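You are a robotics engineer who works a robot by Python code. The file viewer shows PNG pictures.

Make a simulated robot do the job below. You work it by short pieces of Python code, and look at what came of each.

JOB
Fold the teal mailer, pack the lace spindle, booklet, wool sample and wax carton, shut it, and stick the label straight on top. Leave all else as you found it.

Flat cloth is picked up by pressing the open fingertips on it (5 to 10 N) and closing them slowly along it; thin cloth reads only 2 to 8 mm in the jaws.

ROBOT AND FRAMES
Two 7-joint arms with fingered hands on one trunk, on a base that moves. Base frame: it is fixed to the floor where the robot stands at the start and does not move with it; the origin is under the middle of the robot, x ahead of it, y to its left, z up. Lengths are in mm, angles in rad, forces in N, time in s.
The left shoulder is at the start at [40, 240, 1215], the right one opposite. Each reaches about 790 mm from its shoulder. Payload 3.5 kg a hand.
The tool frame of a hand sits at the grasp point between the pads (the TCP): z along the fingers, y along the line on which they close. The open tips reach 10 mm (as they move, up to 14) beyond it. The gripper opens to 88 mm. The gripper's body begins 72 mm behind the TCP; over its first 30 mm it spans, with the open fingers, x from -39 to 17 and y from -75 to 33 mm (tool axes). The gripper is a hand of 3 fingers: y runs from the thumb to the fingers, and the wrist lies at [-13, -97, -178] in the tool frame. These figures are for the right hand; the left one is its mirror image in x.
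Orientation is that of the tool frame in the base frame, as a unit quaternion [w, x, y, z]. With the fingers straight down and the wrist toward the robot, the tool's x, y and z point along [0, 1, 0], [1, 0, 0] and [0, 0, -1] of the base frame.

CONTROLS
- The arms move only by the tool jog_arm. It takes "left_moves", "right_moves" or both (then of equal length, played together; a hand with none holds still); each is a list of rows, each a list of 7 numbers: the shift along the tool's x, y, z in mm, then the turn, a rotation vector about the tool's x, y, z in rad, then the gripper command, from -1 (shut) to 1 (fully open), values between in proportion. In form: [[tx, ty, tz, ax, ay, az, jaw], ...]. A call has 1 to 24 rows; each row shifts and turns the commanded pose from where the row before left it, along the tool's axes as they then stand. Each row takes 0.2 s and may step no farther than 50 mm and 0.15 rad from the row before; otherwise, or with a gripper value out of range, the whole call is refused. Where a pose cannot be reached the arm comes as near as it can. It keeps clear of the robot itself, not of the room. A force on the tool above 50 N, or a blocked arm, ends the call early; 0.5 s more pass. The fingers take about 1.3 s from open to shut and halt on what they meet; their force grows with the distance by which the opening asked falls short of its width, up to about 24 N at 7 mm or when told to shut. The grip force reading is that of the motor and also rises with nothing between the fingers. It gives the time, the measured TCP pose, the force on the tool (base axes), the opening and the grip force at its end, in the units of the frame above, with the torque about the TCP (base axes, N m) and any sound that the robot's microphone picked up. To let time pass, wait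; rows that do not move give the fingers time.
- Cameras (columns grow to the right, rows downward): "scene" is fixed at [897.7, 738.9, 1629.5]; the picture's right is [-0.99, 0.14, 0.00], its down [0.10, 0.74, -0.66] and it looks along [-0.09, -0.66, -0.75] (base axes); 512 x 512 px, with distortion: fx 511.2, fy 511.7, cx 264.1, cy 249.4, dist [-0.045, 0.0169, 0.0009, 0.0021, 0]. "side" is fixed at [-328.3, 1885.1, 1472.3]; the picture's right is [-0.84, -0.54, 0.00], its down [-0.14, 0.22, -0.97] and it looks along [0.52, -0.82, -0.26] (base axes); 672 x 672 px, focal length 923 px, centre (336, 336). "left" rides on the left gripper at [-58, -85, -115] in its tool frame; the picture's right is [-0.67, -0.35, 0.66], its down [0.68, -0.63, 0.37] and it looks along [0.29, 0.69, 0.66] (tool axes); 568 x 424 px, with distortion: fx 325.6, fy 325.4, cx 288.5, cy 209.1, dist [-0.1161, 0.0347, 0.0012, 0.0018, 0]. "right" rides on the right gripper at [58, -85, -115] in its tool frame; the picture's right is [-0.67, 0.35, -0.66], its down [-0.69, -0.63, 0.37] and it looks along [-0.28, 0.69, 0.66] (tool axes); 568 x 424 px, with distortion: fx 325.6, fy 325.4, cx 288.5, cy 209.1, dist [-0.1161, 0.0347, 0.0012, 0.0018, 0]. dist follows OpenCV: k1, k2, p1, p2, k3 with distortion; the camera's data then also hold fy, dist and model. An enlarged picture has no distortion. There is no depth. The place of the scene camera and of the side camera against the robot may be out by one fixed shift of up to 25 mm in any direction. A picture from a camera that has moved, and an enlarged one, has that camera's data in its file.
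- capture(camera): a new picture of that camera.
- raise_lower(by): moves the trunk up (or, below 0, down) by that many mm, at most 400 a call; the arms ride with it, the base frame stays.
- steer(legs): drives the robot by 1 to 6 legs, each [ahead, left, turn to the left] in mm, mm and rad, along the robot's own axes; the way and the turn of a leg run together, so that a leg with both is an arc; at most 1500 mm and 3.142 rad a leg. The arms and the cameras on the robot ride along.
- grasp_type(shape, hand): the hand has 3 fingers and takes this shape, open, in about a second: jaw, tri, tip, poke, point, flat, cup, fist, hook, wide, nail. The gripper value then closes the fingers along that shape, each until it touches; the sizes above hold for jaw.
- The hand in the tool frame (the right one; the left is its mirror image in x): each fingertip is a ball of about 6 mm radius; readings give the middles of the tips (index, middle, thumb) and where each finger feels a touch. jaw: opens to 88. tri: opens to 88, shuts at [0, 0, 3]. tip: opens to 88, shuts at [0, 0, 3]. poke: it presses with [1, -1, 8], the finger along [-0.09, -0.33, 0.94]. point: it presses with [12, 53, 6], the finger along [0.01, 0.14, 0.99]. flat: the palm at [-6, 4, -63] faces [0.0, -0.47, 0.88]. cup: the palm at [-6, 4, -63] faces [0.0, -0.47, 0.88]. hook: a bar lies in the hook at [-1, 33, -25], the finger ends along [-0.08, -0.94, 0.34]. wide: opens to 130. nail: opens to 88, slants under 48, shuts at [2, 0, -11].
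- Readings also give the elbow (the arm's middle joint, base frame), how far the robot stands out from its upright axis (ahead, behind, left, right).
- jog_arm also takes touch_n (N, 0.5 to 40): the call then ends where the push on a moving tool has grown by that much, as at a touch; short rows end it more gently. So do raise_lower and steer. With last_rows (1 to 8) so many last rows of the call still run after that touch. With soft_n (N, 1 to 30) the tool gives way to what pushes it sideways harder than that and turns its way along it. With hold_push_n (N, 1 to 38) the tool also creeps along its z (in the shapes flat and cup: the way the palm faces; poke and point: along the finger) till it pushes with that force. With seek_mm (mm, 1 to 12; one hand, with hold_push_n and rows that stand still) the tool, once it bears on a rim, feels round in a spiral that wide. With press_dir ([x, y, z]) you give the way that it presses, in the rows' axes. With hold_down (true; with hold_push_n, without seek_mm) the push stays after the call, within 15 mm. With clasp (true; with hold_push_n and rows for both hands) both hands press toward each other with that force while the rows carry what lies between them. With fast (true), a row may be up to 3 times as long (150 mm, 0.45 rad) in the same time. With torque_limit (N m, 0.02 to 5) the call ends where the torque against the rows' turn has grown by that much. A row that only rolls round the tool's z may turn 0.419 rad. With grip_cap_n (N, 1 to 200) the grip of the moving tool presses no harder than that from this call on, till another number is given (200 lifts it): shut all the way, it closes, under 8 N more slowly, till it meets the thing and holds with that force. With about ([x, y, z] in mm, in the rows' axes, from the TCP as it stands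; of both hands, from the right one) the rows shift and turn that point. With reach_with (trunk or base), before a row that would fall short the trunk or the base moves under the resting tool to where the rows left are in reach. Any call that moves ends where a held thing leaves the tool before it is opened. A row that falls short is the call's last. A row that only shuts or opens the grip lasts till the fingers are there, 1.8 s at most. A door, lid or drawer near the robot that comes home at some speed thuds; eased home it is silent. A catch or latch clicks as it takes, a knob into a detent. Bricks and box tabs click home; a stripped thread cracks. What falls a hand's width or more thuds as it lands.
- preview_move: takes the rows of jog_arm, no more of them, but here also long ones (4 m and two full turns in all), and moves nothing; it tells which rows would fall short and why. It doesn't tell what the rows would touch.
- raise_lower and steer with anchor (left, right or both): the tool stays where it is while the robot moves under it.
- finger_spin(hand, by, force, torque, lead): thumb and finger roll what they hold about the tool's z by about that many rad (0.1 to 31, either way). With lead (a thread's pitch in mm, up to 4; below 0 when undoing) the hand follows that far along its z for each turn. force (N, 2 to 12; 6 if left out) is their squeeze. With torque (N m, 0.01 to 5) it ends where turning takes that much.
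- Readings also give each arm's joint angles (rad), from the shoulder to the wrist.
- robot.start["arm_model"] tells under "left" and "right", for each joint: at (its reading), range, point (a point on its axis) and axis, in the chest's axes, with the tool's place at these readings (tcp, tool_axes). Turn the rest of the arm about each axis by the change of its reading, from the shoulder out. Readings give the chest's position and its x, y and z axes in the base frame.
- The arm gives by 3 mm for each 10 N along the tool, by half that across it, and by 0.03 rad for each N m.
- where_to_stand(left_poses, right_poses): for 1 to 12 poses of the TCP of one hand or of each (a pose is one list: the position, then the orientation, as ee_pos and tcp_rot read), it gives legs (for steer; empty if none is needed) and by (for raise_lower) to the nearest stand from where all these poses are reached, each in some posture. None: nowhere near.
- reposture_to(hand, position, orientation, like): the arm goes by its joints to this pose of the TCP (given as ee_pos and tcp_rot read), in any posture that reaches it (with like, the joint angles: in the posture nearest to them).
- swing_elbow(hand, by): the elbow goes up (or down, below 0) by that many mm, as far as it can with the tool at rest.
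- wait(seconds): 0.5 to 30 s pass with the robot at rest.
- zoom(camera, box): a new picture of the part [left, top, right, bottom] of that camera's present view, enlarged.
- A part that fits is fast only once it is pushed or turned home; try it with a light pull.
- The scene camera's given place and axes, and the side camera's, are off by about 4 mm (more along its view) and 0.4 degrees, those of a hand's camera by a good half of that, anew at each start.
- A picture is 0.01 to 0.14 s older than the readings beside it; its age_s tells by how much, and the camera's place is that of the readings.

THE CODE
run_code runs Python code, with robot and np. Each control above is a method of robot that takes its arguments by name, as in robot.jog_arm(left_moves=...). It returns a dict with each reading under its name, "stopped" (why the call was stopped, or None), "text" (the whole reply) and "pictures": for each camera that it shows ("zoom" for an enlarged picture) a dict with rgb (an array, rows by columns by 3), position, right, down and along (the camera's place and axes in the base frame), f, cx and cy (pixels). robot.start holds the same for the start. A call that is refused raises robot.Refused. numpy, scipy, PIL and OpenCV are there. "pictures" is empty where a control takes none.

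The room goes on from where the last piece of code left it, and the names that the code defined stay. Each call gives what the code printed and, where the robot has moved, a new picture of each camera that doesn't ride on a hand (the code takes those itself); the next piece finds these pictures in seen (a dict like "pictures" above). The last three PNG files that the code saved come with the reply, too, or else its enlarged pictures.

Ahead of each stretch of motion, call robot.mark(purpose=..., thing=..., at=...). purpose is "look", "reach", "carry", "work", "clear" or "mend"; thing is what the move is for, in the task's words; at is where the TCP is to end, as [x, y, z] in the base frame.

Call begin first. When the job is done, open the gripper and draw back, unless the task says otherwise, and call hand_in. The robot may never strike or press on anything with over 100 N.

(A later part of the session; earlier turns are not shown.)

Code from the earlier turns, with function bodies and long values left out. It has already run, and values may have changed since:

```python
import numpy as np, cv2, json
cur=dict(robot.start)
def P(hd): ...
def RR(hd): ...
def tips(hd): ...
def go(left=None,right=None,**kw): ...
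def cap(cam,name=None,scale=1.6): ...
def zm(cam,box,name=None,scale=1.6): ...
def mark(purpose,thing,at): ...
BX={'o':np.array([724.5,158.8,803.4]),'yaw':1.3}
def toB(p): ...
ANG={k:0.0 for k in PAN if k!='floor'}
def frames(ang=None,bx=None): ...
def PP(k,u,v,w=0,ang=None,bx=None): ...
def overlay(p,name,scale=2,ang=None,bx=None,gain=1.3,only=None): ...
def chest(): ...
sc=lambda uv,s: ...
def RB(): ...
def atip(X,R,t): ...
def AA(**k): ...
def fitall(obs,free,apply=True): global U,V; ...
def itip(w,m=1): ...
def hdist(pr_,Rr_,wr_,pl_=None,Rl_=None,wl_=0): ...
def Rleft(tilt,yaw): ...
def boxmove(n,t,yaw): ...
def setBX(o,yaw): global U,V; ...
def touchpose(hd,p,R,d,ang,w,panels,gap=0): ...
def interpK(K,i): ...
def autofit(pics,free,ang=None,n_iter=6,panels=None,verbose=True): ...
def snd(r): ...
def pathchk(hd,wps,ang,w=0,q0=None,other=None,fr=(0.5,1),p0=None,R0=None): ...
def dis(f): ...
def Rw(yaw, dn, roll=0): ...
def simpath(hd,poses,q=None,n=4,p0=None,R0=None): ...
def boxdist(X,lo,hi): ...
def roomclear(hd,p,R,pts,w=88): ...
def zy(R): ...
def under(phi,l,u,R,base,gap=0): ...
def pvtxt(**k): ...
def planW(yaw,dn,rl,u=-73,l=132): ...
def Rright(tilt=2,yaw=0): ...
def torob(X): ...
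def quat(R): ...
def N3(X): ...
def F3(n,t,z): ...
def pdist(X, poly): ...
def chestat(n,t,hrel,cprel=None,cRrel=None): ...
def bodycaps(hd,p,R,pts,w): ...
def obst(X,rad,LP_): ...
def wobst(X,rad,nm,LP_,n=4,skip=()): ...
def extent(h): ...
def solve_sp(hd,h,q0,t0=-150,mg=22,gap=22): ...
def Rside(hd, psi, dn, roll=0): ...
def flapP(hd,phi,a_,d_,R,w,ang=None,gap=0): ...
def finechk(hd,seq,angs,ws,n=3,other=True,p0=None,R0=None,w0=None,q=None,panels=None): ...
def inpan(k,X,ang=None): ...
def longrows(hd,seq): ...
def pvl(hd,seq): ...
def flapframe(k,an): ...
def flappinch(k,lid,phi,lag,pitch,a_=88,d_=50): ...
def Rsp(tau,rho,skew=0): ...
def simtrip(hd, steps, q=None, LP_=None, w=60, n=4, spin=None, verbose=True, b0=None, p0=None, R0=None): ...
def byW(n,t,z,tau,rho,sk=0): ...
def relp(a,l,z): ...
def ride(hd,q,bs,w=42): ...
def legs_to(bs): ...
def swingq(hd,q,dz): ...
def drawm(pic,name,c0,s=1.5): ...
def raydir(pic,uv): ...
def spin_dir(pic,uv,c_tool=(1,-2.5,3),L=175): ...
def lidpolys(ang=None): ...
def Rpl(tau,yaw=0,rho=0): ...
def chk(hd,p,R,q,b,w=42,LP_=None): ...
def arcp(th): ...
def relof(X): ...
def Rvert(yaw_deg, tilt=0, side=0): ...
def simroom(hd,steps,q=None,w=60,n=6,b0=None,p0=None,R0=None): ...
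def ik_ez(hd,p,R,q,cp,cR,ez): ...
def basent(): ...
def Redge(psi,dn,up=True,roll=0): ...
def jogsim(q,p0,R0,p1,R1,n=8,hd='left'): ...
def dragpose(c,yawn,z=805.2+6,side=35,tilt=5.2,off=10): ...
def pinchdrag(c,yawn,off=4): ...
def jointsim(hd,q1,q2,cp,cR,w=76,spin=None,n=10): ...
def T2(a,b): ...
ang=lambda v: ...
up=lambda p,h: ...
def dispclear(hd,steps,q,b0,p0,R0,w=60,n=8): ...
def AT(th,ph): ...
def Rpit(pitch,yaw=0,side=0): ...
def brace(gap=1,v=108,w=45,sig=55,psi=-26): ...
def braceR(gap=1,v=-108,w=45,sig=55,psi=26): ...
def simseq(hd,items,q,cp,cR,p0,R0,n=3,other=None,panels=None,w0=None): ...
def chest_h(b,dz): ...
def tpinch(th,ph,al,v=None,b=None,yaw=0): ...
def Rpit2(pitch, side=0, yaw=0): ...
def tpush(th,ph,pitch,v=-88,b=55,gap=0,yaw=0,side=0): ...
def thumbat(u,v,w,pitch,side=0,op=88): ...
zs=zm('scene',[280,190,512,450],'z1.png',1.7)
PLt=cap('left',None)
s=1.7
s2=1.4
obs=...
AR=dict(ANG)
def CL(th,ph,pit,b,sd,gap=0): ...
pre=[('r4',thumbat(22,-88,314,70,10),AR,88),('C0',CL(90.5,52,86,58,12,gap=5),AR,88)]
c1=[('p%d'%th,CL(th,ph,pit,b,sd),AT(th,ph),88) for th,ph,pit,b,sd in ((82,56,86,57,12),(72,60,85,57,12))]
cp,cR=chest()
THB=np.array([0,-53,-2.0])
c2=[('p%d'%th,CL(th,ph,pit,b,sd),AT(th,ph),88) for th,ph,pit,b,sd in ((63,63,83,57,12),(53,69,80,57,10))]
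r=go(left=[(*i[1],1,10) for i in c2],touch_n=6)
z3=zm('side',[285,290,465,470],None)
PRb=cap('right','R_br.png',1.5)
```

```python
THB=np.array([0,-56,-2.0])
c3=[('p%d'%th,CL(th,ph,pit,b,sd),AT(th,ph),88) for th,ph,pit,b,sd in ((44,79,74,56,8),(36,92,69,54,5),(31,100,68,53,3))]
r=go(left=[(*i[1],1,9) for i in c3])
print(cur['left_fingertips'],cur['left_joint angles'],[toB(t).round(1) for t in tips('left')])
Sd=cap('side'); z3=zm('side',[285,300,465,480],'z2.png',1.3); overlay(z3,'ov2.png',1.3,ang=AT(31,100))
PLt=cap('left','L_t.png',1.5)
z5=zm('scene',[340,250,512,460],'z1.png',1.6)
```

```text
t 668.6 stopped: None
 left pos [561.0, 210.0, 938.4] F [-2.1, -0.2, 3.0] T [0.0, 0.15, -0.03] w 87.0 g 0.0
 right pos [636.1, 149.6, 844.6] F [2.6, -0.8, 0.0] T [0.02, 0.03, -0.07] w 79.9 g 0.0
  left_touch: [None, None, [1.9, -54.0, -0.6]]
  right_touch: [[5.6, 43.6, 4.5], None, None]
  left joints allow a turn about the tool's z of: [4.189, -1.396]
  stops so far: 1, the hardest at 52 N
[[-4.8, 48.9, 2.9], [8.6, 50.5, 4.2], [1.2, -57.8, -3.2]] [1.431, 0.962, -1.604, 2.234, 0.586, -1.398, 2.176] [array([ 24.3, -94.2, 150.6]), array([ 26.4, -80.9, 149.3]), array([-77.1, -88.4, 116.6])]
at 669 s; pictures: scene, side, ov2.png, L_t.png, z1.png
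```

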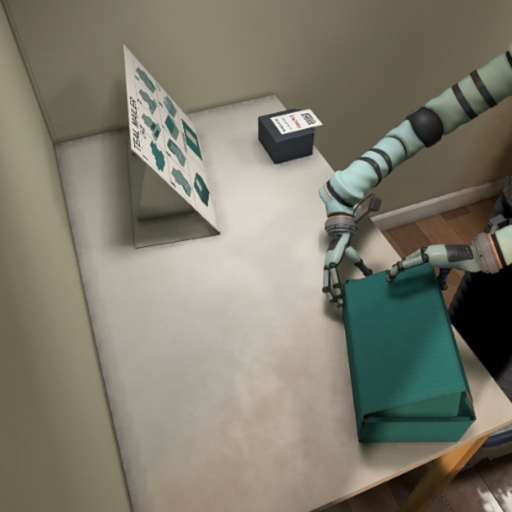

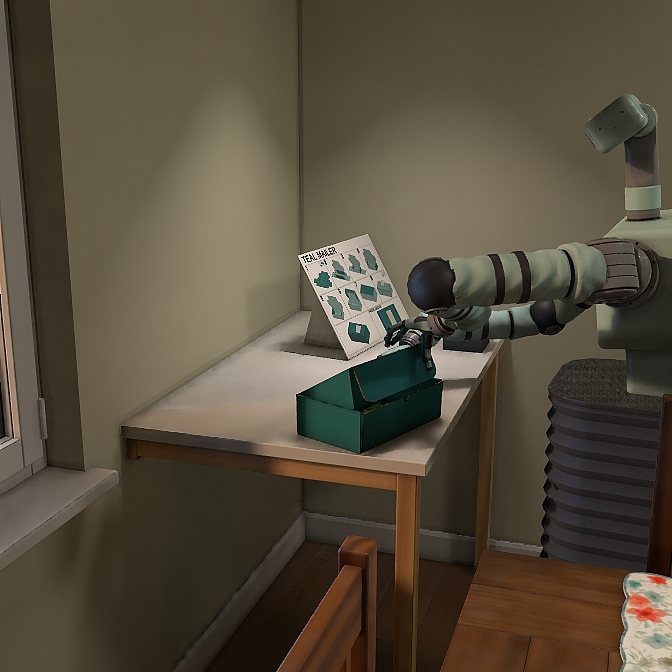

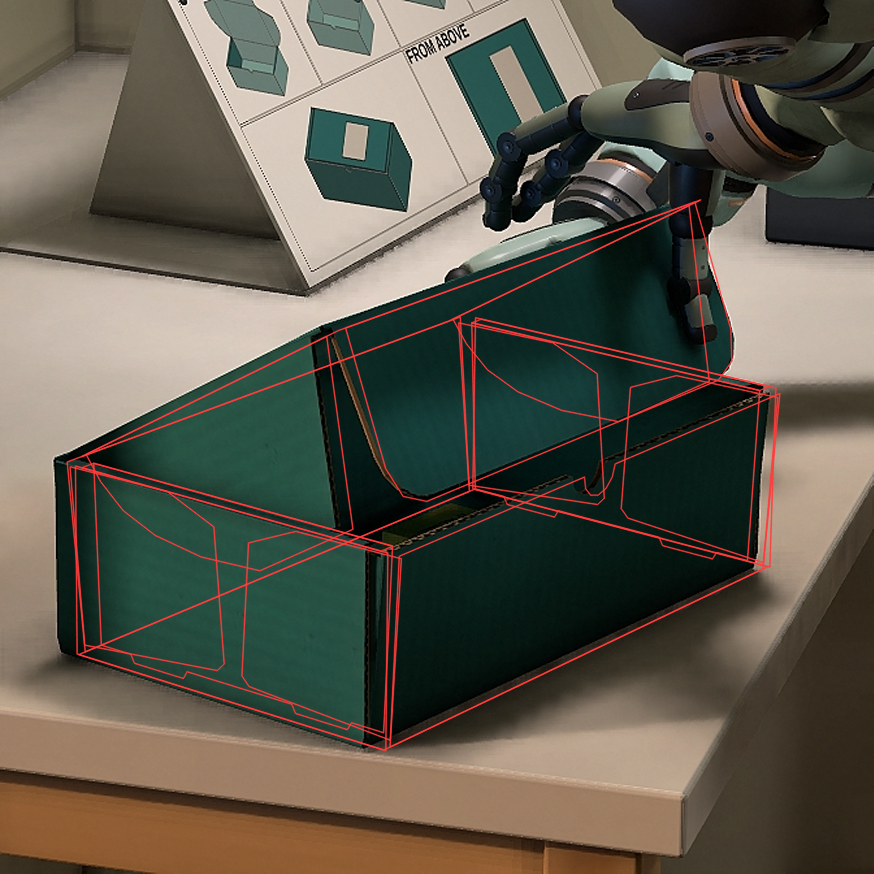

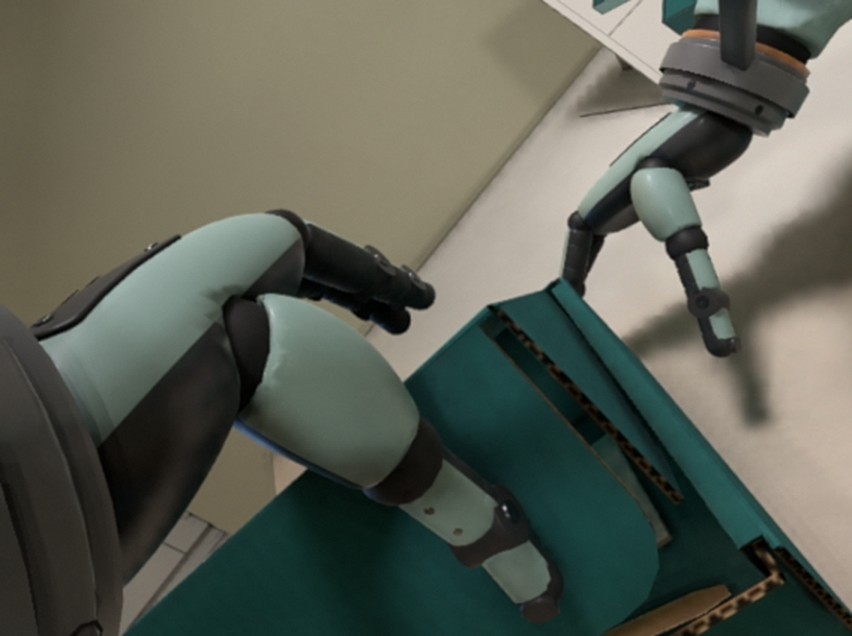

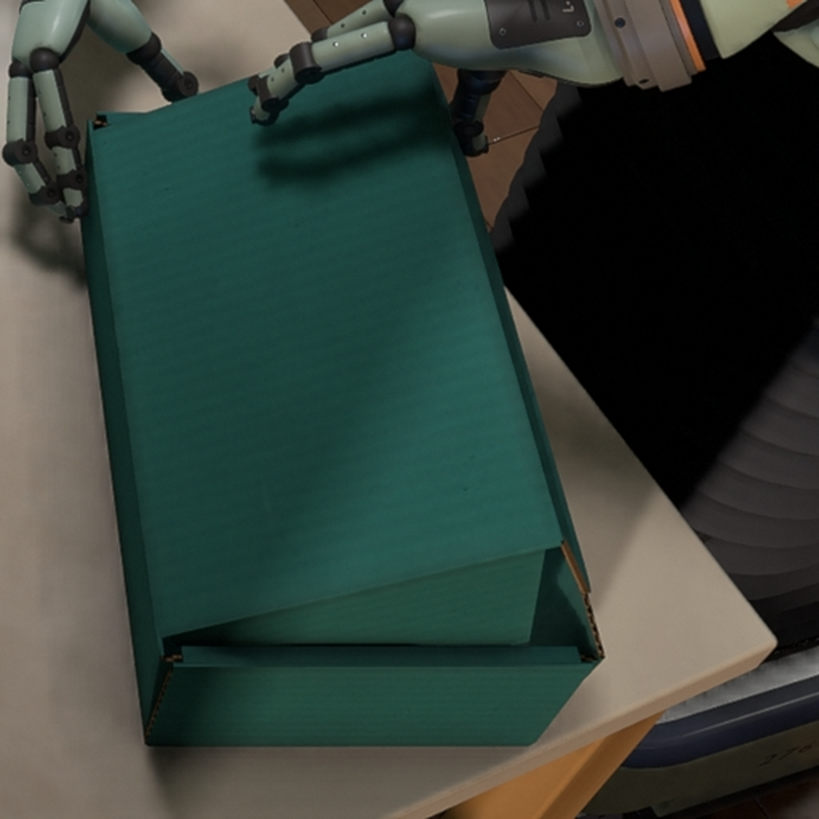

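```python
s=1.6; s2=1.3
obs=[(z5,sc((563,543),s),'lid',(325,127,-3)),(z5,sc((147,745),s),'floor',(84,140.5,-3)),(z5,sc((529,745),s),'floor',(-82.5,140.5,-3)),(z5,sc((603,655),s),'front',(-164,136,-1.5)),(z5,sc((88,123),s),'back',(165,-136,-3)),(z5,sc((164,657),s),'back',(165,136,-3)),
(z3,sc((319,330),s2),'lid',(325,127,-1.5)),(z3,sc((60,653),s2),'floor',(84,140.5,-3)),(z3,sc((367,747),s2),'floor',(-83.5,139.5,-3)),(z3,sc((757,564),s2),'floor',(-84,-136,-3)),(z3,sc((769,394),s2),'front',(-164,-136,-1.5)),(z3,sc((388,553),s2),'front',(-164,136,-1.5)),(z3,sc((55,461),s2),'back',(165,136,-3)),
(z3,sc((428,497),s2),'tuck',(401.5,104,-1.5)),(z3,sc((724,375),s2),'tuck',(401.5,-104,-1.5)),(z3,sc((699,201),s2),'lid',(325,-127,-3)),
(PLt,sc((491,306),1.5),'lid',(325,-127,-1.5)),(PLt,sc((779,577),1.5),'front',(-164,-136,-1.5)),(PLt,sc((680,499),1.5),'flR',(292,-201,-1.5)),(PLt,sc((562,279),1.5),'back',(165,-136,-1.5))]
ANG.update(AT(31,95))
fitall(obs,['x','y','yaw','back','lid','tuck','front','flR'])
print('theta',180-ANG['back']-ANG['lid'],'tip',toB(PP('tuck',401.5,0,-3)).round(1),'front top inner',toB(PP('front',-164,50,0)).round(1))
Rk,tk=frames()['tuck']; print('thumb in tuck',(Rk.T@(tips('left')[2]-tk)).round(1))
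overlay(PLt,'ov1.png',1.5); overlay(z3,'ov2.png',1.3)
zz=zm('side',[335,370,405,440],'z2.png',1.2)
```

```text
{'x': np.float64(5.6), 'y': np.float64(1.2), 'yaw': np.float64(-0.6), 'back': np.float64(1.8), 'lid': np.float64(-1.7), 'tuck': np.float64(-0.5), 'front': np.float64(-1.5), 'flR': np.float64(-1.2)}
fit [599.4 297.3 803.4] -7.57 nt [655.3 135.5] {'front': 85.2, 'back': 86.4, 'lid': 62.7, 'tuck': 94.5, 'efL': 90.0, 'ebL': 90.0, 'flL': 88.3, 'sL': 90.0, 'tL': 90.0, 'iL': 90.0, 'efR': 90.0, 'ebR': 90.0, 'flR': 91.6, 'sR': 90.0, 'tR': 90.0, 'iR': 90.0} res [1.6 2.2 1.8 1.1 2.9 1.5 3.  1.3 2.5 3.6 1.6 1.5 0.7 0.2 1.  3.  0.8 2.4 0.2 3. ]
theta 30.94828166874803 tip [-85.8  -0.   96.3] front top inner [-86.9  50.   80.8]
thumb in tuck [381.4 -91.1  -8.2]
at 669 s; pictures: ov1.png, ov2.png, z2.png
```

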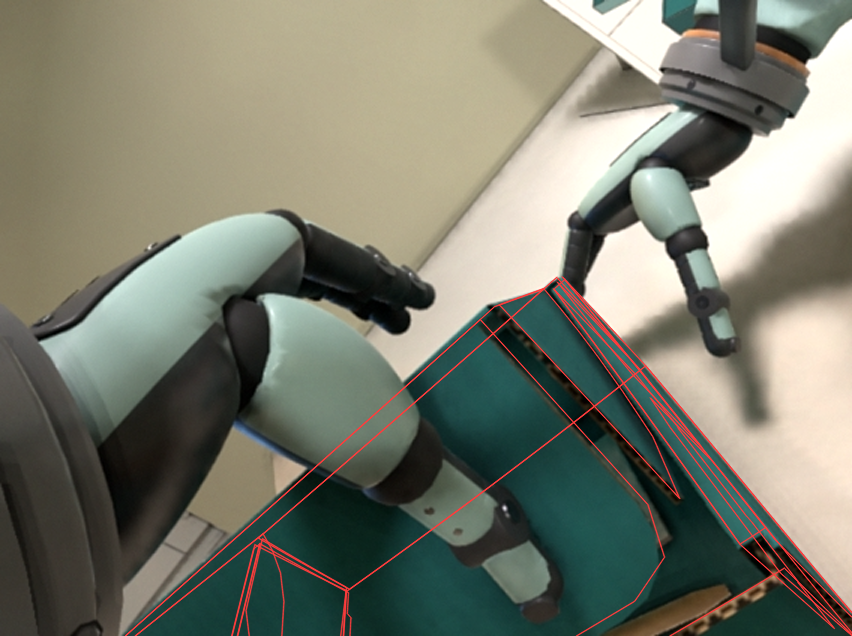

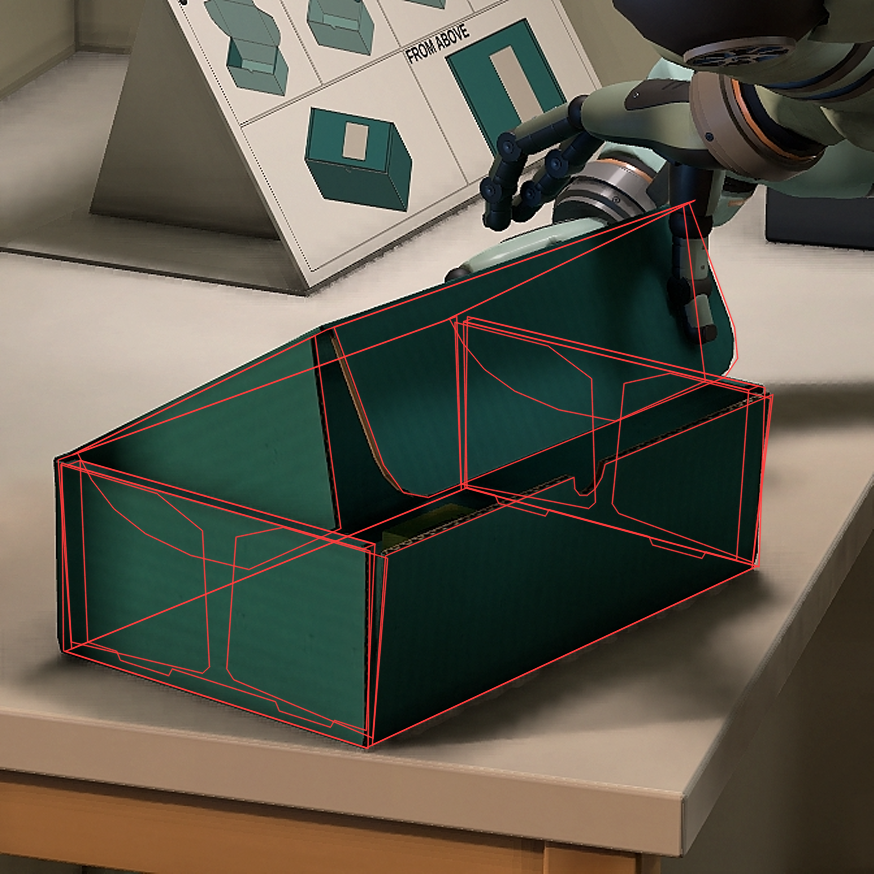

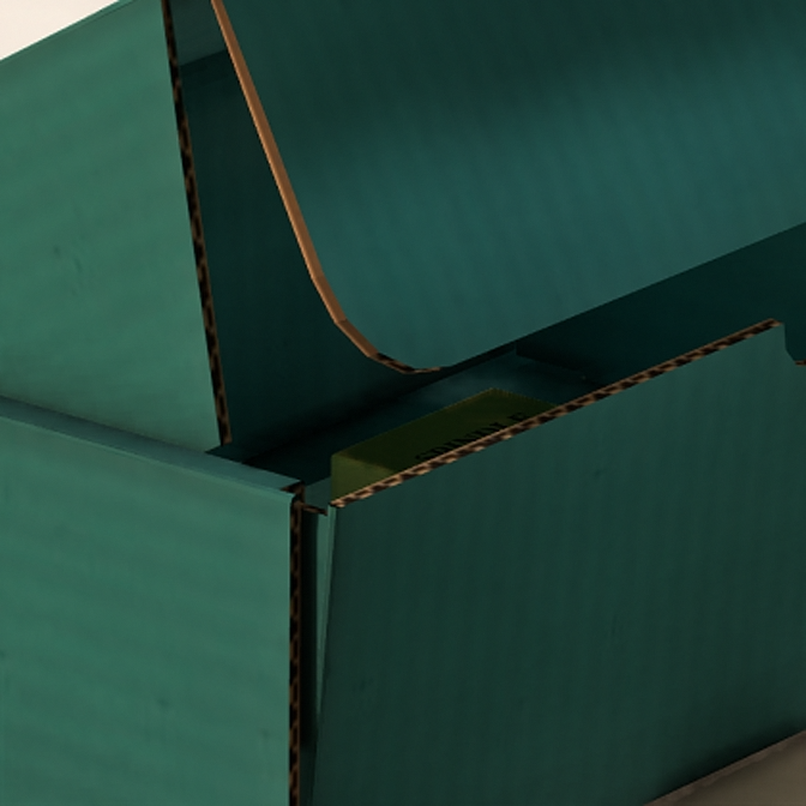

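```python
THB=np.array(cur['left_fingertips'][2])
def CL2(th,ph,pit,b=56.4,v=-91.1,sd=2):
    R=Rpit2(pit,sd); c=PP('tuck',325+b,v,-8.2,ang=AT(th,ph)); return c-R@THB,R
print(toB(CL2(31,94.5,68)[0]),toB(P('left')))
r=go(left=[(*CL2(30,101,68),1,-2),(*CL2(28,104,68),1,-2)])
print(cur['left_fingertips'],[toB(t).round(1) for t in tips('left')])
Sd=cap('side'); z3=zm('side',[285,300,465,480],None); overlay(z3,'ov2.png',1.3,ang=AT(28,102))
PLt=cap('left',None); overlay(PLt,'ov1.png',1.5,ang=AT(28,102))
zz=zm('scene',[425,365,495,445],'z2.png',1.5)
```

```text
[-26.74 -92.41 135.48] [-26.61 -91.61 135.  ]
t 669.8 stopped: None
 left pos [567.6, 208.4, 927.6] F [-5.5, 1.8, 3.2] T [0.01, 0.14, -0.05] w 87.0 g 0.0
 right pos [638.0, 149.2, 844.0] F [4.9, -0.4, -0.6] T [0.02, 0.0, -0.14] w 80.3 g 0.0
  left_touch: [None, None, [-0.5, -40.9, -13.6]]
  right_touch: [[6.9, 44.2, 4.7], None, None]
  left joints allow a turn about the tool's z of: [4.189, -1.571]
  stops so far: 1, the hardest at 52 N
[[-4.8, 48.9, 2.9], [8.6, 50.5, 4.2], [1.3, -59.2, -4.8]] [array([ 26.5, -97.5, 140. ]), array([ 28.7, -84.2, 139. ]), array([-76.5, -90.5, 106.4])]
at 670 s; pictures: scene, side, ov2.png, ov1.png, z2.png
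```

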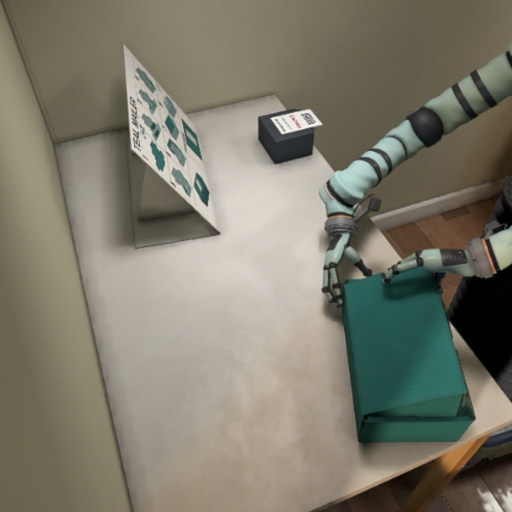

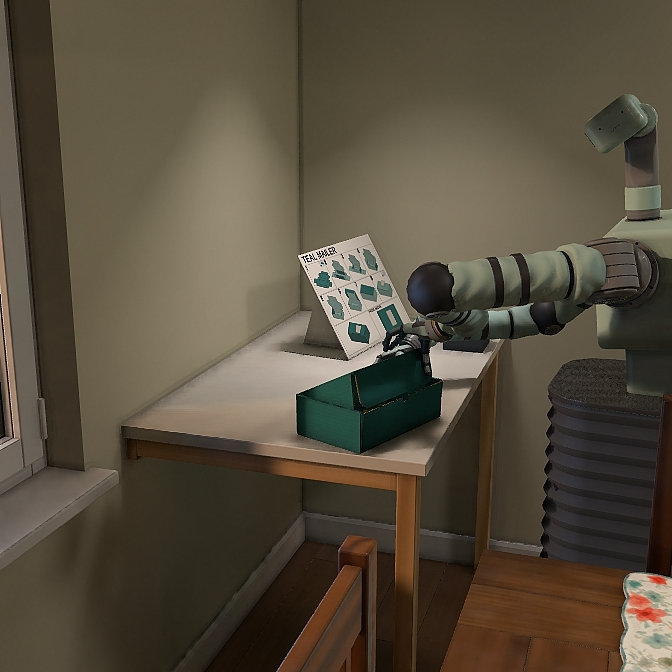

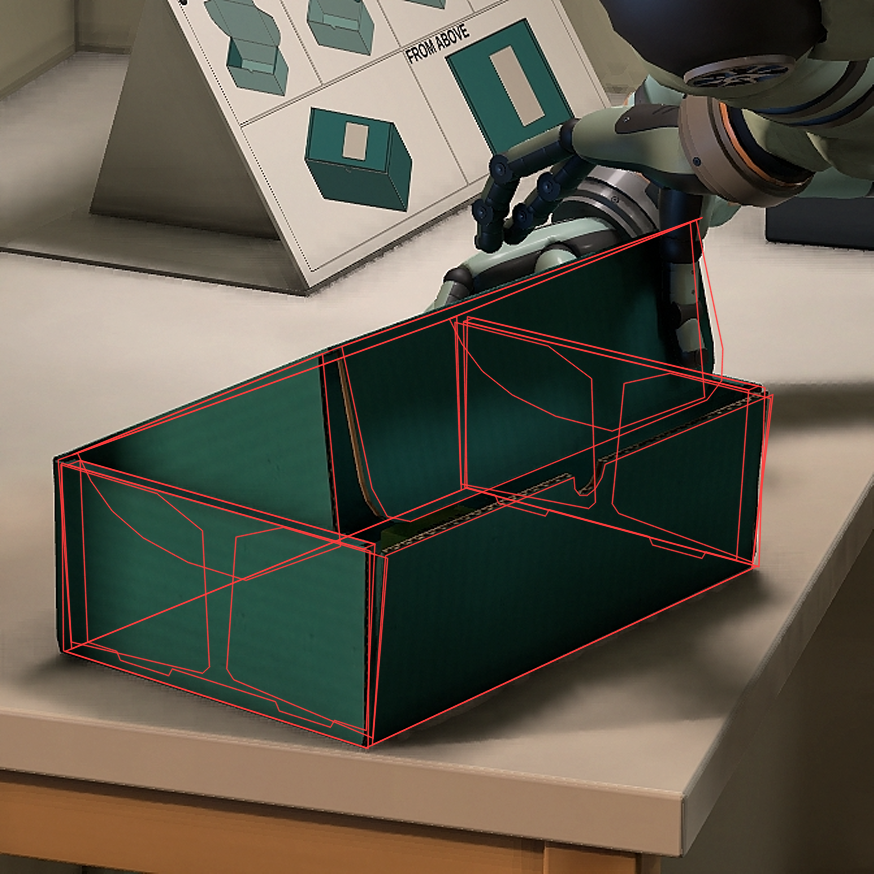

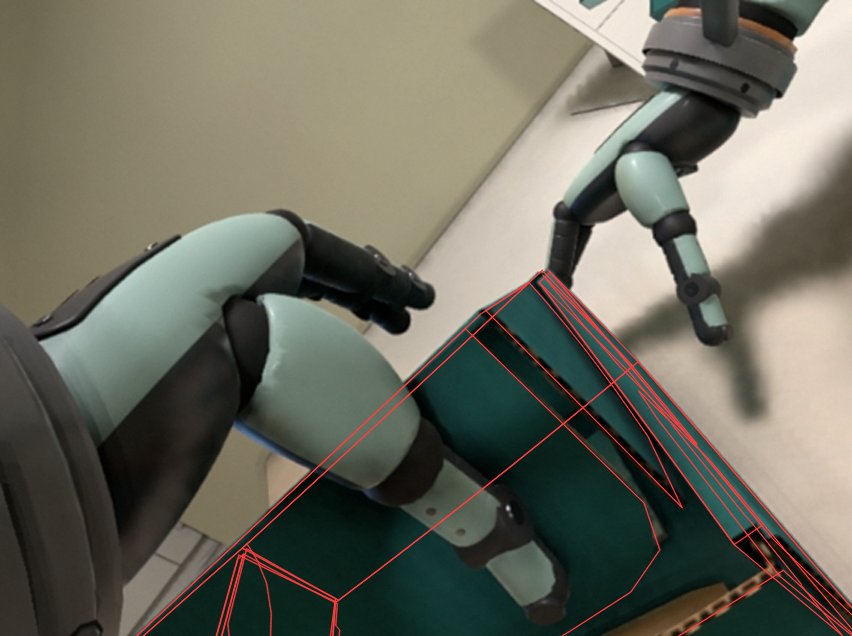

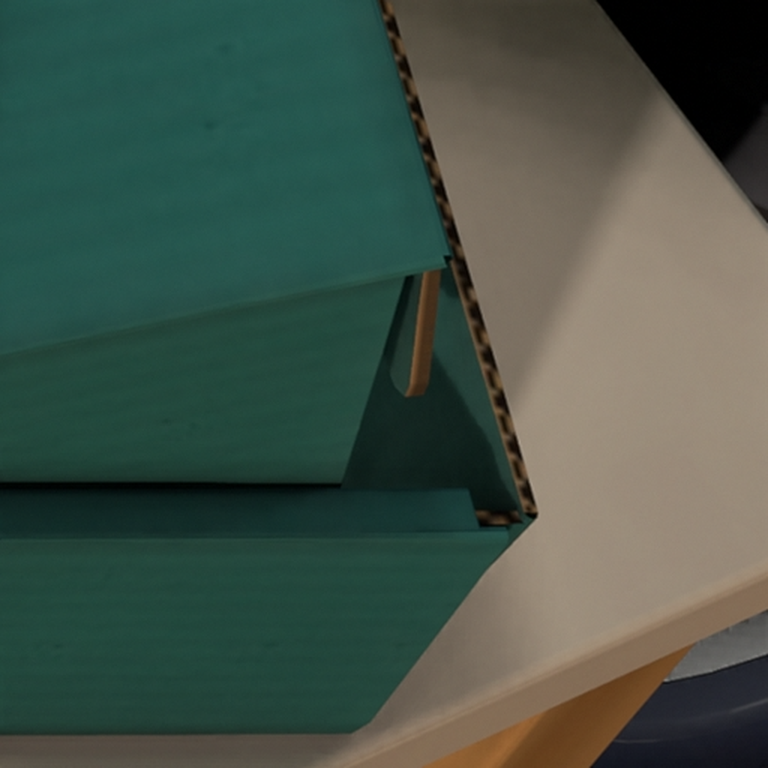

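```python
d=CL2(22,103,68)[0]-CL2(28,104,68)[0]; print(RB().T@d)
r=go(left=[(P('left')+d,None,1,6)],touch_n=6)
print(cur['left_fingertips'],[toB(t).round(1) for t in tips('left')])
Sd=cap('side'); z3=zm('side',[285,300,465,480],None); overlay(z3,'ov2.png',1.3,ang=AT(22,102))
PLt=cap('left','L_t.png',1.5)
zz=zm('side',[395,335,455,395],'z2.png',1.2)
```

```text
[ -2.37   0.   -16.73]
t 671.0 stopped: None
 left pos [565.5, 208.5, 910.8] F [-9.0, 2.1, 3.7] T [0.01, 0.03, -0.02] w 87.0 g 0.0
 right pos [638.5, 148.9, 844.2] F [6.9, -0.3, -1.2] T [-0.06, 0.06, -0.25] w 79.5 g 0.0
  left_touch: [None, None, [-2.8, -27.2, -39.6]]
  right_touch: [[5.6, 44.1, 3.8], None, None]
  left joints allow a turn about the tool's z of: [4.363, -1.571]
  stops so far: 1, the hardest at 52 N
[[-4.8, 48.9, 2.9], [8.6, 50.5, 4.2], [1.3, -60.4, -3.8]] [array([ 24.3, -97.8, 123.3]), array([ 26.6, -84.5, 122.3]), array([-79.3, -90.6,  88.1])]
at 671 s; pictures: scene, side, ov2.png, L_t.png, z2.png
```

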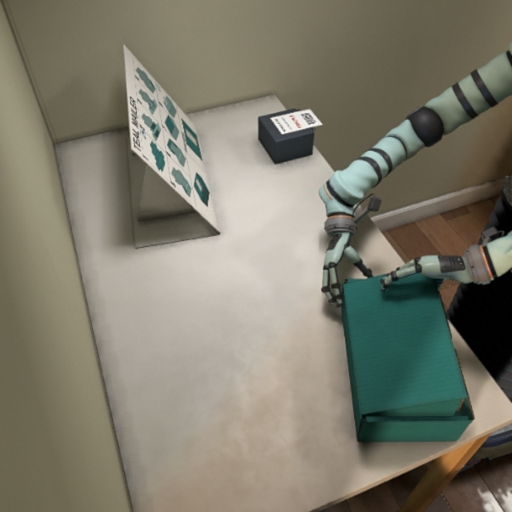

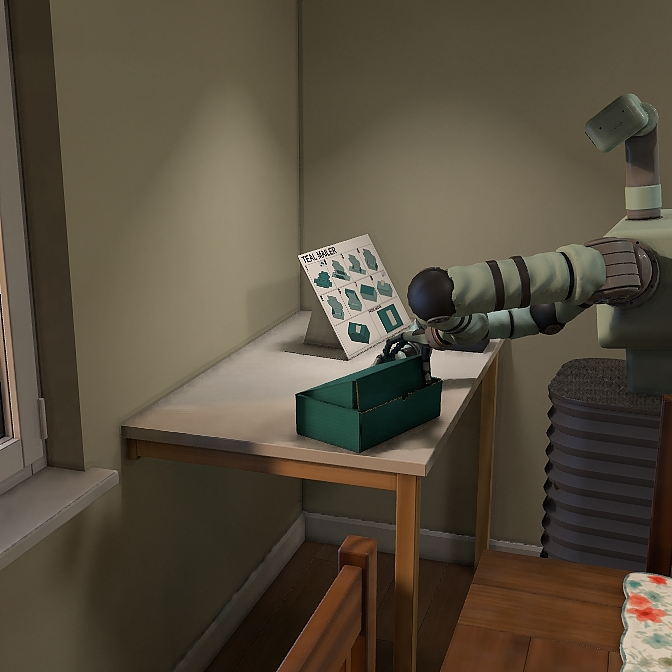

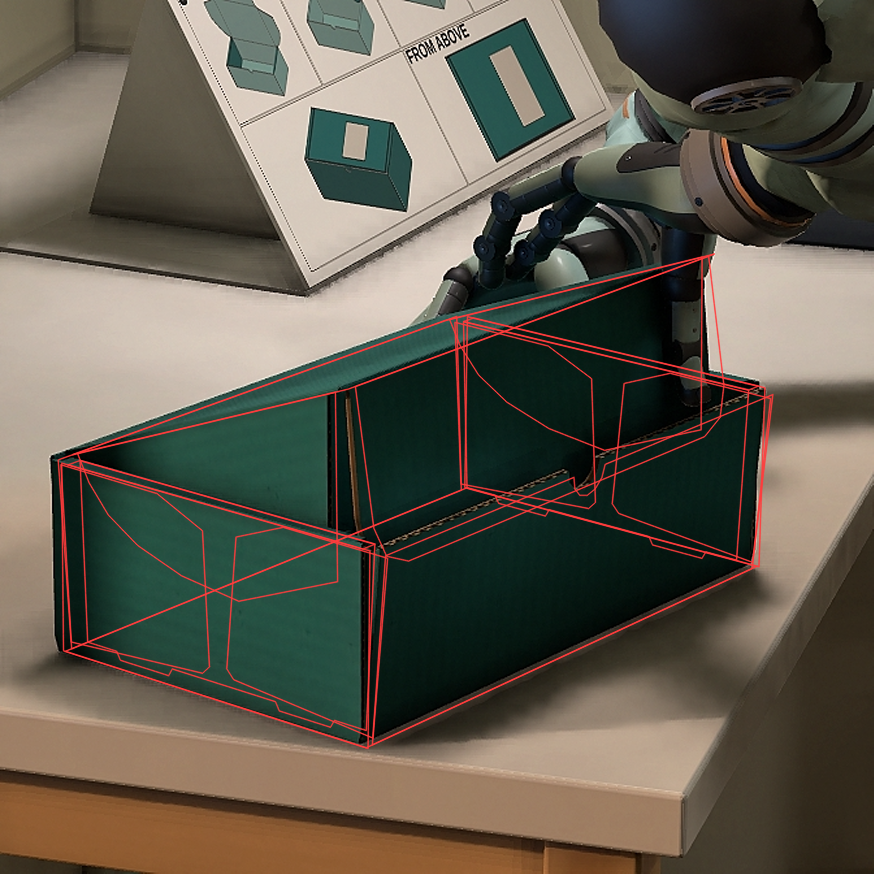

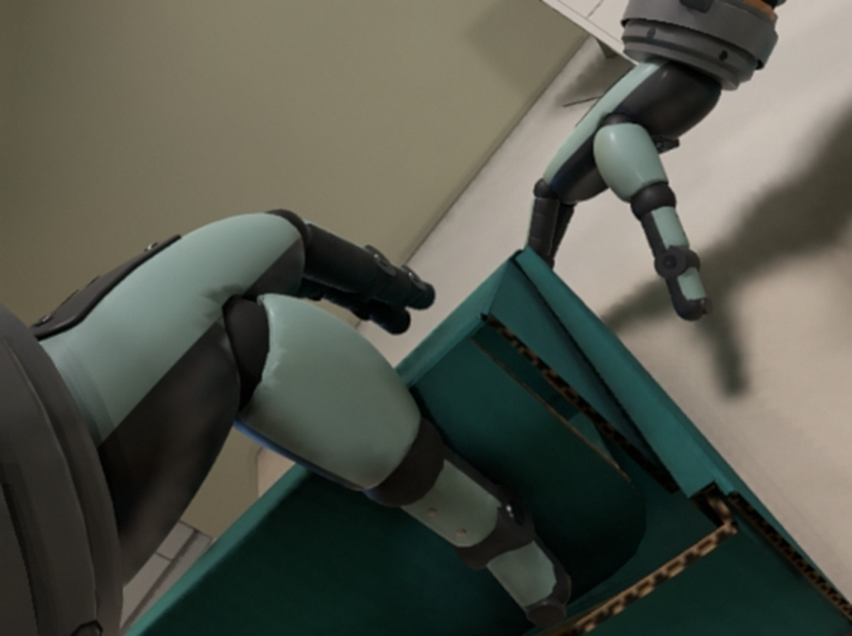

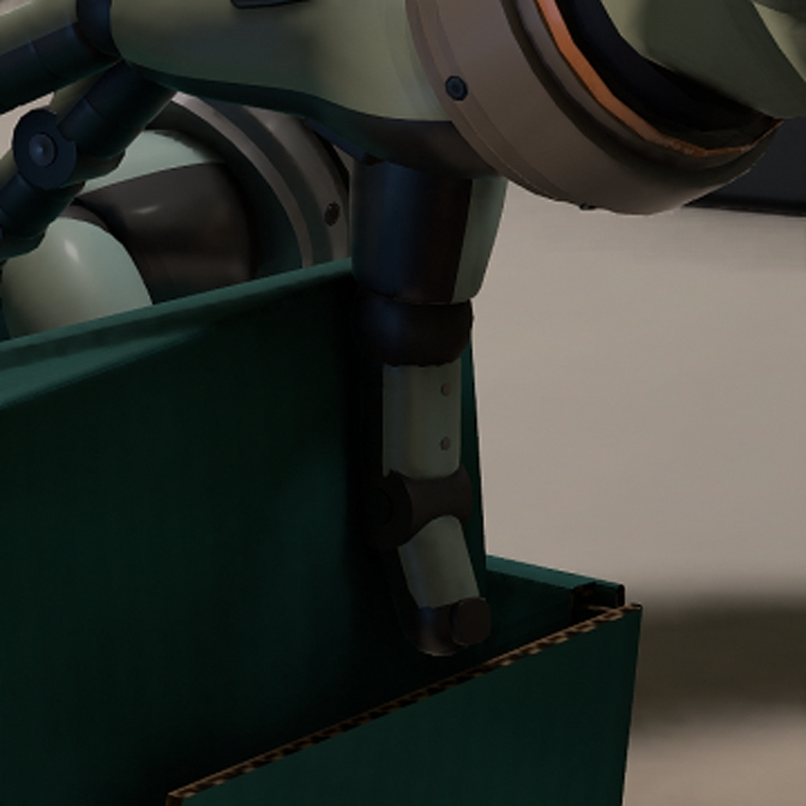

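```python
FT=np.array([2,49.5,3.3])
def lidpress(th,a,pitch,v=-90,sd=1):
    R=Rpit2(pitch,sd); c=PP('lid',165+a,v,-3-6.6,ang=AT(th,95)); return c-R@FT,R
def phi_wall(th):
    best=min(np.arange(70,110,0.25),key=lambda ph:abs((frames()['front'][0].T@(PP('tuck',401.5,0,-3,ang=AT(th,ph))-frames()['front'][1]))[2]))
    return best
seq=[(20,76,76),(14,83,84),(7,88,91),(1,90,94)]
it=[('l%d'%th,lidpress(th,a,pit),AT(th,phi_wall(th)),88) for th,a,pit in seq]
print([phi_wall(s_[0]) for s_ in seq])
for i in it: print(toB(i[1][0]+i[1][1]@FT).round(1),toB(i[1][0]+i[1][1]@np.array([0,-50,1.5])).round(1))
cp,cR=chest()
simseq('left',it,np.array(cur['left_joint angles']),cp,cR,P('left'),RR('left'),n=3,other=(P('right'),RR('right'),80))
```

```text
[np.float64(94.5), np.float64(93.5), np.float64(90.5), np.float64(86.5)]
[ 18.2 -90.  115.4] [-78.8 -92.   93.1]
[  8.2 -90.  109.8] [-90.9 -92.  101.2]
[  0.4 -90.  100.6] [-99.  -92.  104.2]
[ -3.  -90.   91.5] [-102.2  -92.   100.3]
l20 [-31. -92. 107.] e 0 [ 1.46  0.91 -1.65  2.15  0.7  -1.33  2.1 ] el [ 476.  393. 1170.] d 330 [('t3/tuck', -7.5), ('t2/tuck', -7.2)] [('wrist/tuck', 50.5)] [('i3/i3', 91.8)]
l14 [-41. -92. 108.] e 0 [ 1.53  0.92 -1.66  2.13  0.91 -1.28  2.  ] el [ 479.  389. 1190.] d 334 [('m3/lid', 0.8), ('t3/tuck', 1.3)] [('wrist/tuck', 61.1)] [('t3/i3', 91.3)]
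l7 [-49. -92. 105.] e 0 [ 1.58  0.91 -1.68  2.09  1.08 -1.23  1.9 ] el [ 481.  382. 1202.] d 344 [('m3/lid', 0.7), ('i3/lid', 1.7)] [('wrist/lid', 81.0)] [('t3/i3', 86.7)]
l1 [-52. -92.  98.] e 0 [ 1.59  0.9  -1.69  2.07  1.14 -1.21  1.86] el [ 483.  379. 1202.] d 351 [('m3/lid', 0.7), ('i3/lid', 1.9)] [('wrist/tuck', 97.8)] [('t3/i3', 82.1)]
at 671 s; pictures: none, as the robot has not moved
```

```python
mark('work','teal mailer',it[-1][1][0])
r=go(left=[(*i[1],1,-2) for i in it])
print(cur['left_fingertips'],[toB(t).round(1) for t in tips('left')],r.get('sound'))
Sd=cap('side'); z3=zm('side',[285,310,465,490],'z2.png',1.3); overlay(z3,'ov2.png',1.3,ang=AT(1,87))
PLt=cap('left','L_t.png',1.5)
```

```text
t 673.0 stopped: None
 left pos [538.0, 213.5, 901.0] F [2.5, -0.6, 3.5] T [0.04, -0.19, -0.02] w 87.0 g 0.0
 right pos [636.7, 149.7, 844.0] F [-0.2, -0.2, 0.1] T [0.04, 0.0, 0.02] w 80.6 g 0.0
  left_touch: [None, [10.9, 50.8, 9.4], None]
  left joints allow a turn about the tool's z of: [0.698, -1.571]
  stops so far: 1, the hardest at 52 N
[[-4.5, 48.3, 3.5], [9.2, 49.0, 3.4], [-0.6, -50.1, 1.1]] [array([ -1.9, -95.6,  91.3]), array([ -1.2, -81.9,  91.1]), array([-99.9, -91.9,  99.5])] None
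at 673 s; pictures: scene, side, z2.png, ov2.png, L_t.png
```

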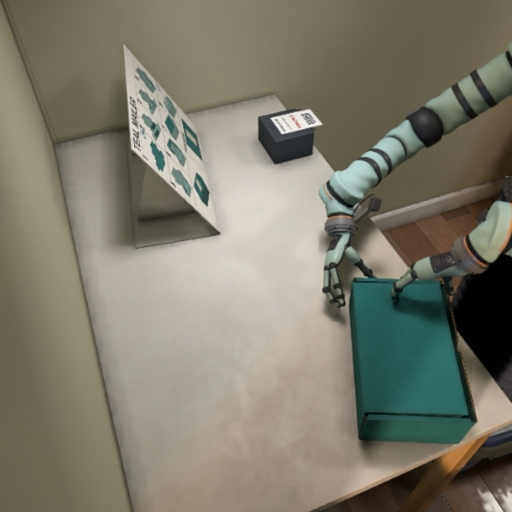

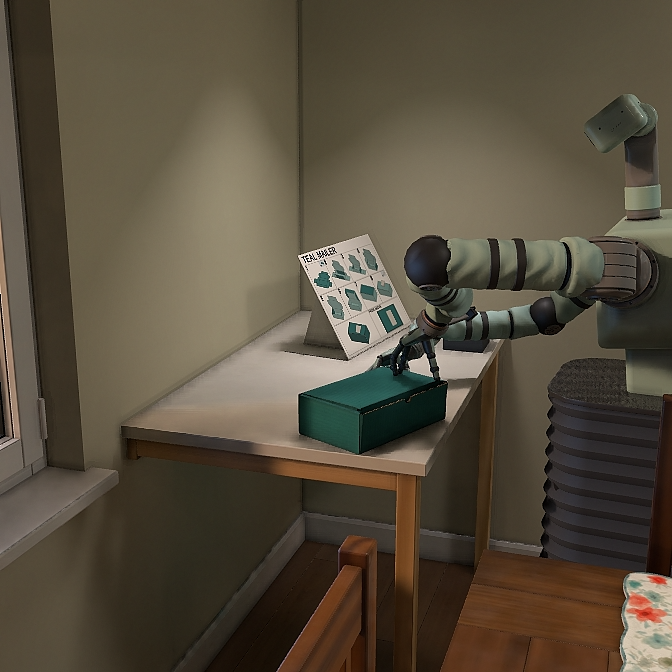

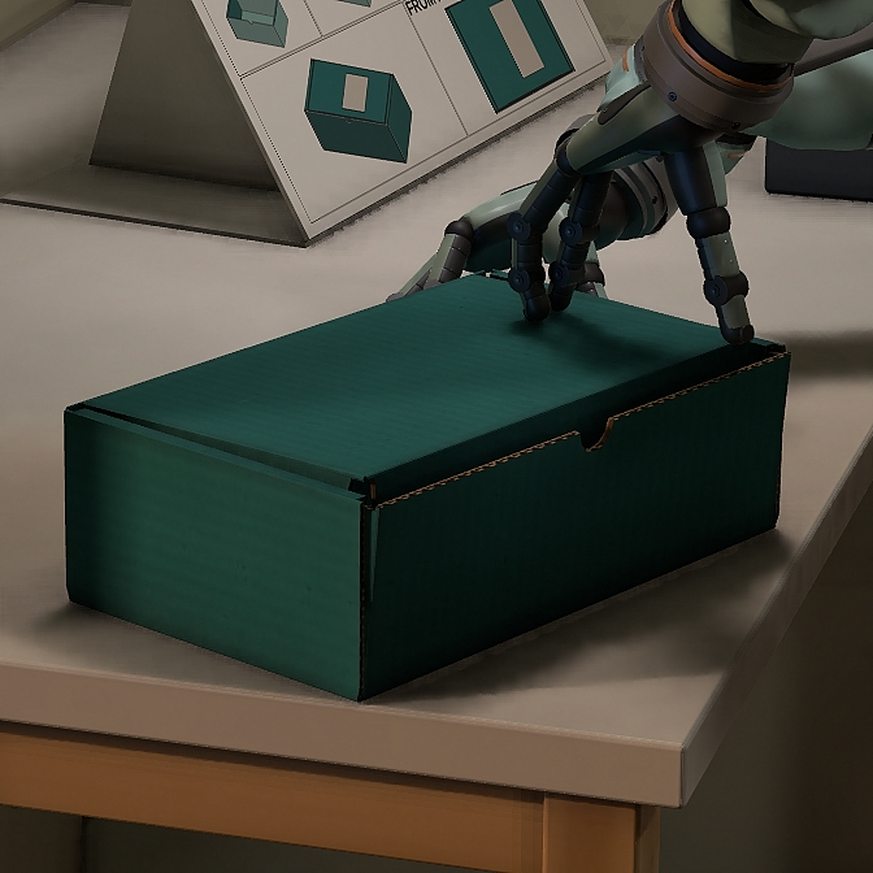

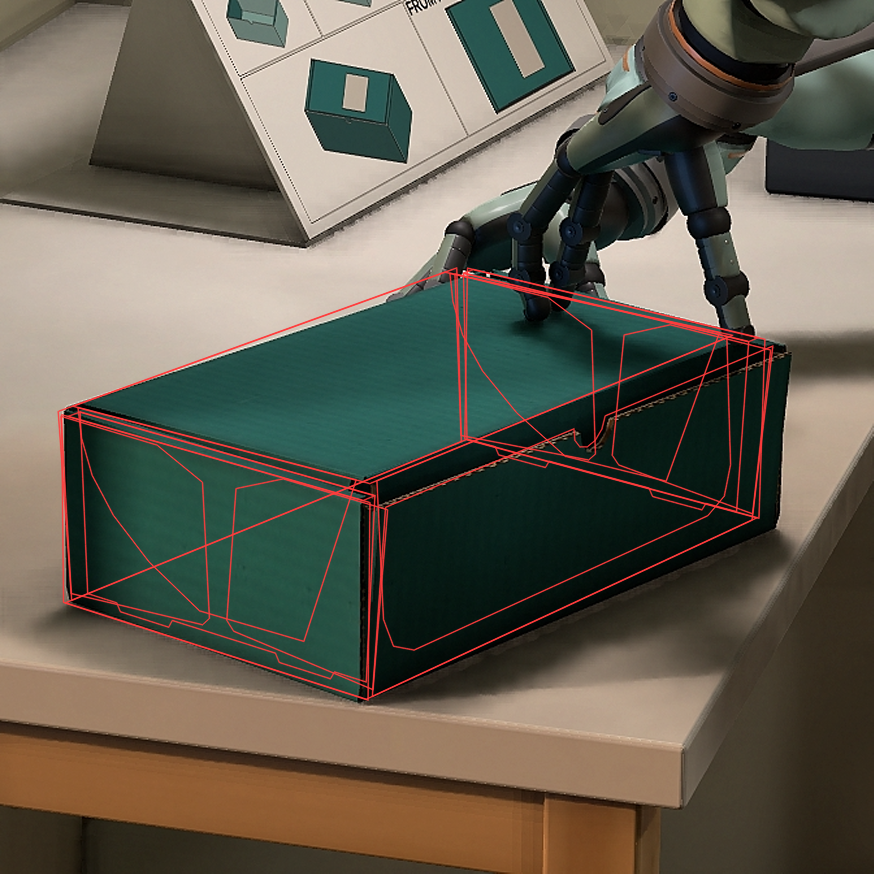

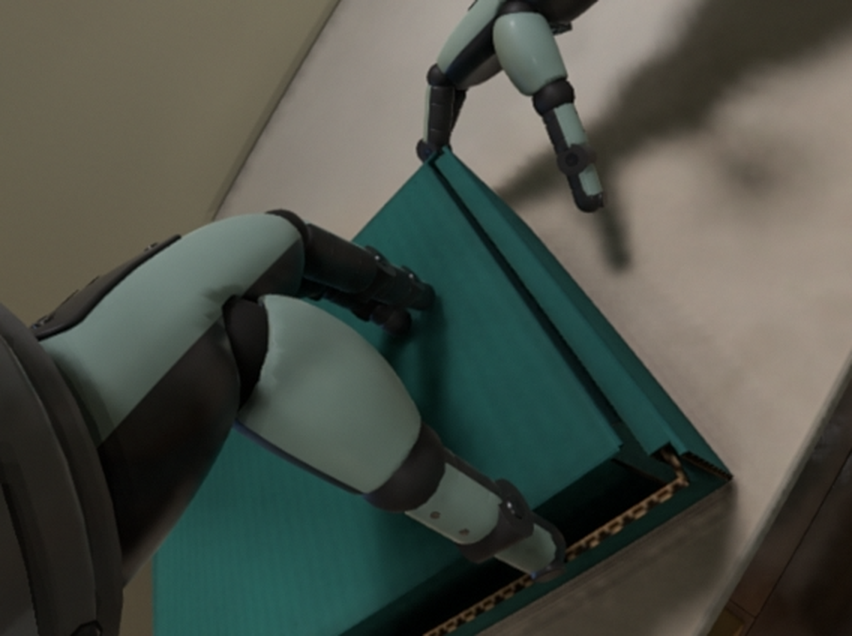

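```python
import inspect
print(BX,ANG)
Sc=cap('scene','sc.png',1.6)
Sd=cap('side','sd.png',1.3)
```

```text
{'o': array([599.45, 297.3 , 803.4 ]), 'yaw': np.float64(-7.570120370230924), 'tilt': array([[1., 0., 0.],
       [0., 1., 0.],
       [0., 0., 1.]])} {'front': np.float64(85.19343869292477), 'back': np.float64(86.36337490826166), 'lid': np.float64(62.68834342299031), 'tuck': np.float64(94.49729227771255), 'efL': 90, 'ebL': 90, 'flL': np.float64(88.28864867053447), 'sL': 90, 'tL': 90, 'iL': 90, 'efR': 90, 'ebR': 90, 'flR': np.float64(91.63610377939357), 'sR': 90, 'tR': 90, 'iR': 90}
at 673 s; pictures: sc.png, sd.png
```

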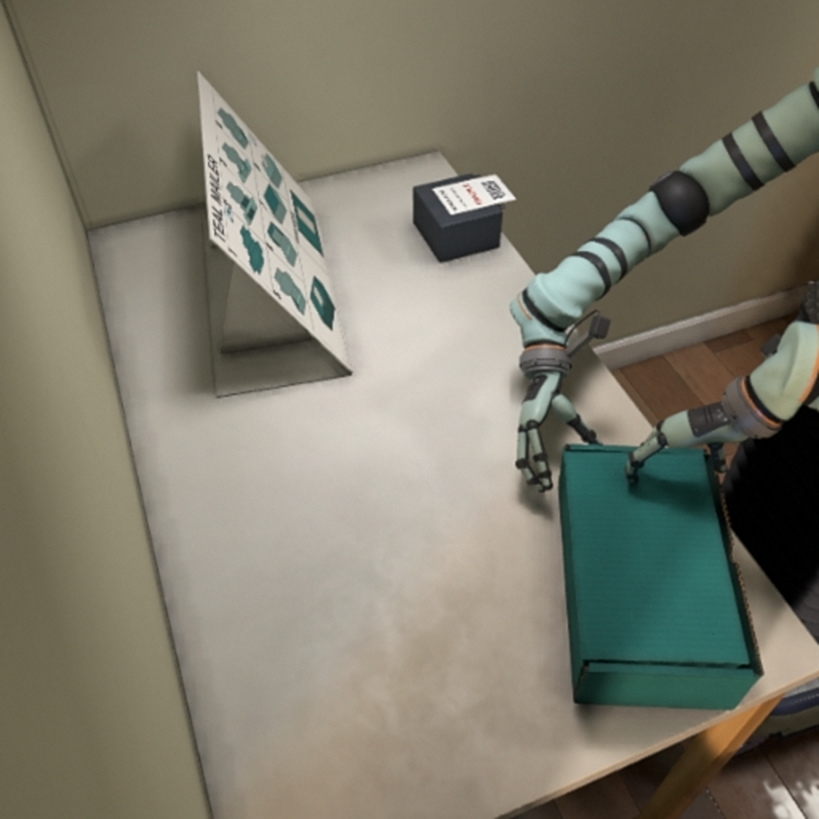

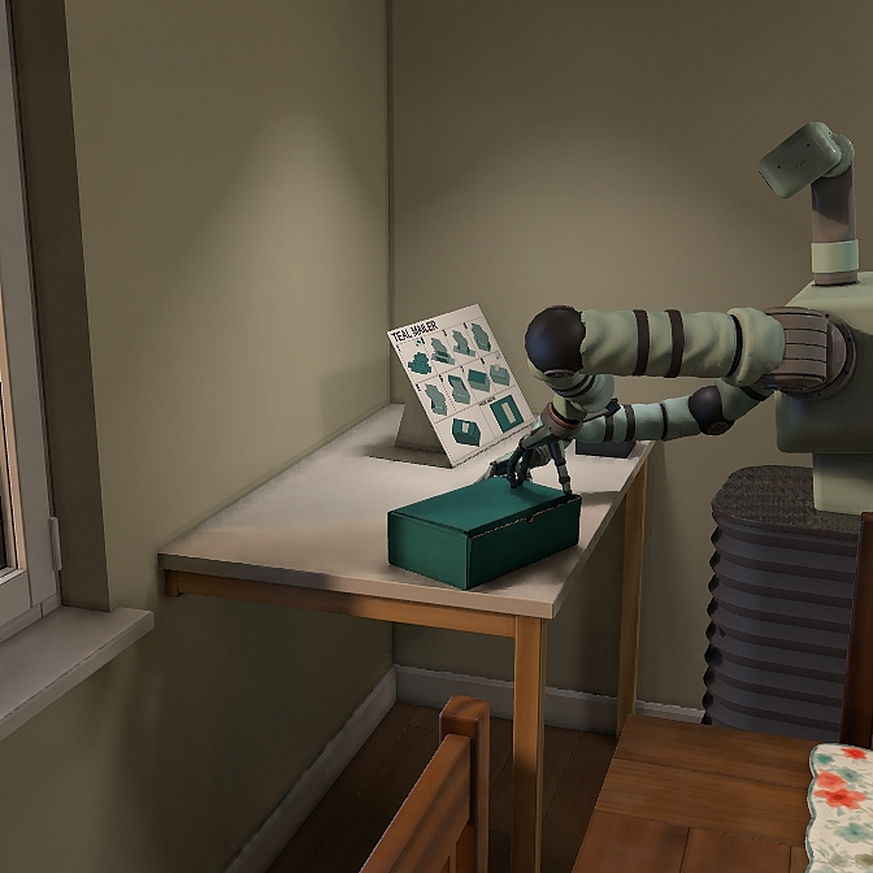

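```python
z1=zm('scene',[335,262,495,452],'z1.png',1.8)
z2=zm('side',[290,345,460,465],'z2.png',1.5)
print(z1['rgb'].shape,z2['rgb'].shape)
PLt=cap('left','pl.png',1.6)
```

```text
(512, 512, 3) (672, 672, 3)
at 673 s; pictures: z1.png, z2.png, pl.png
```

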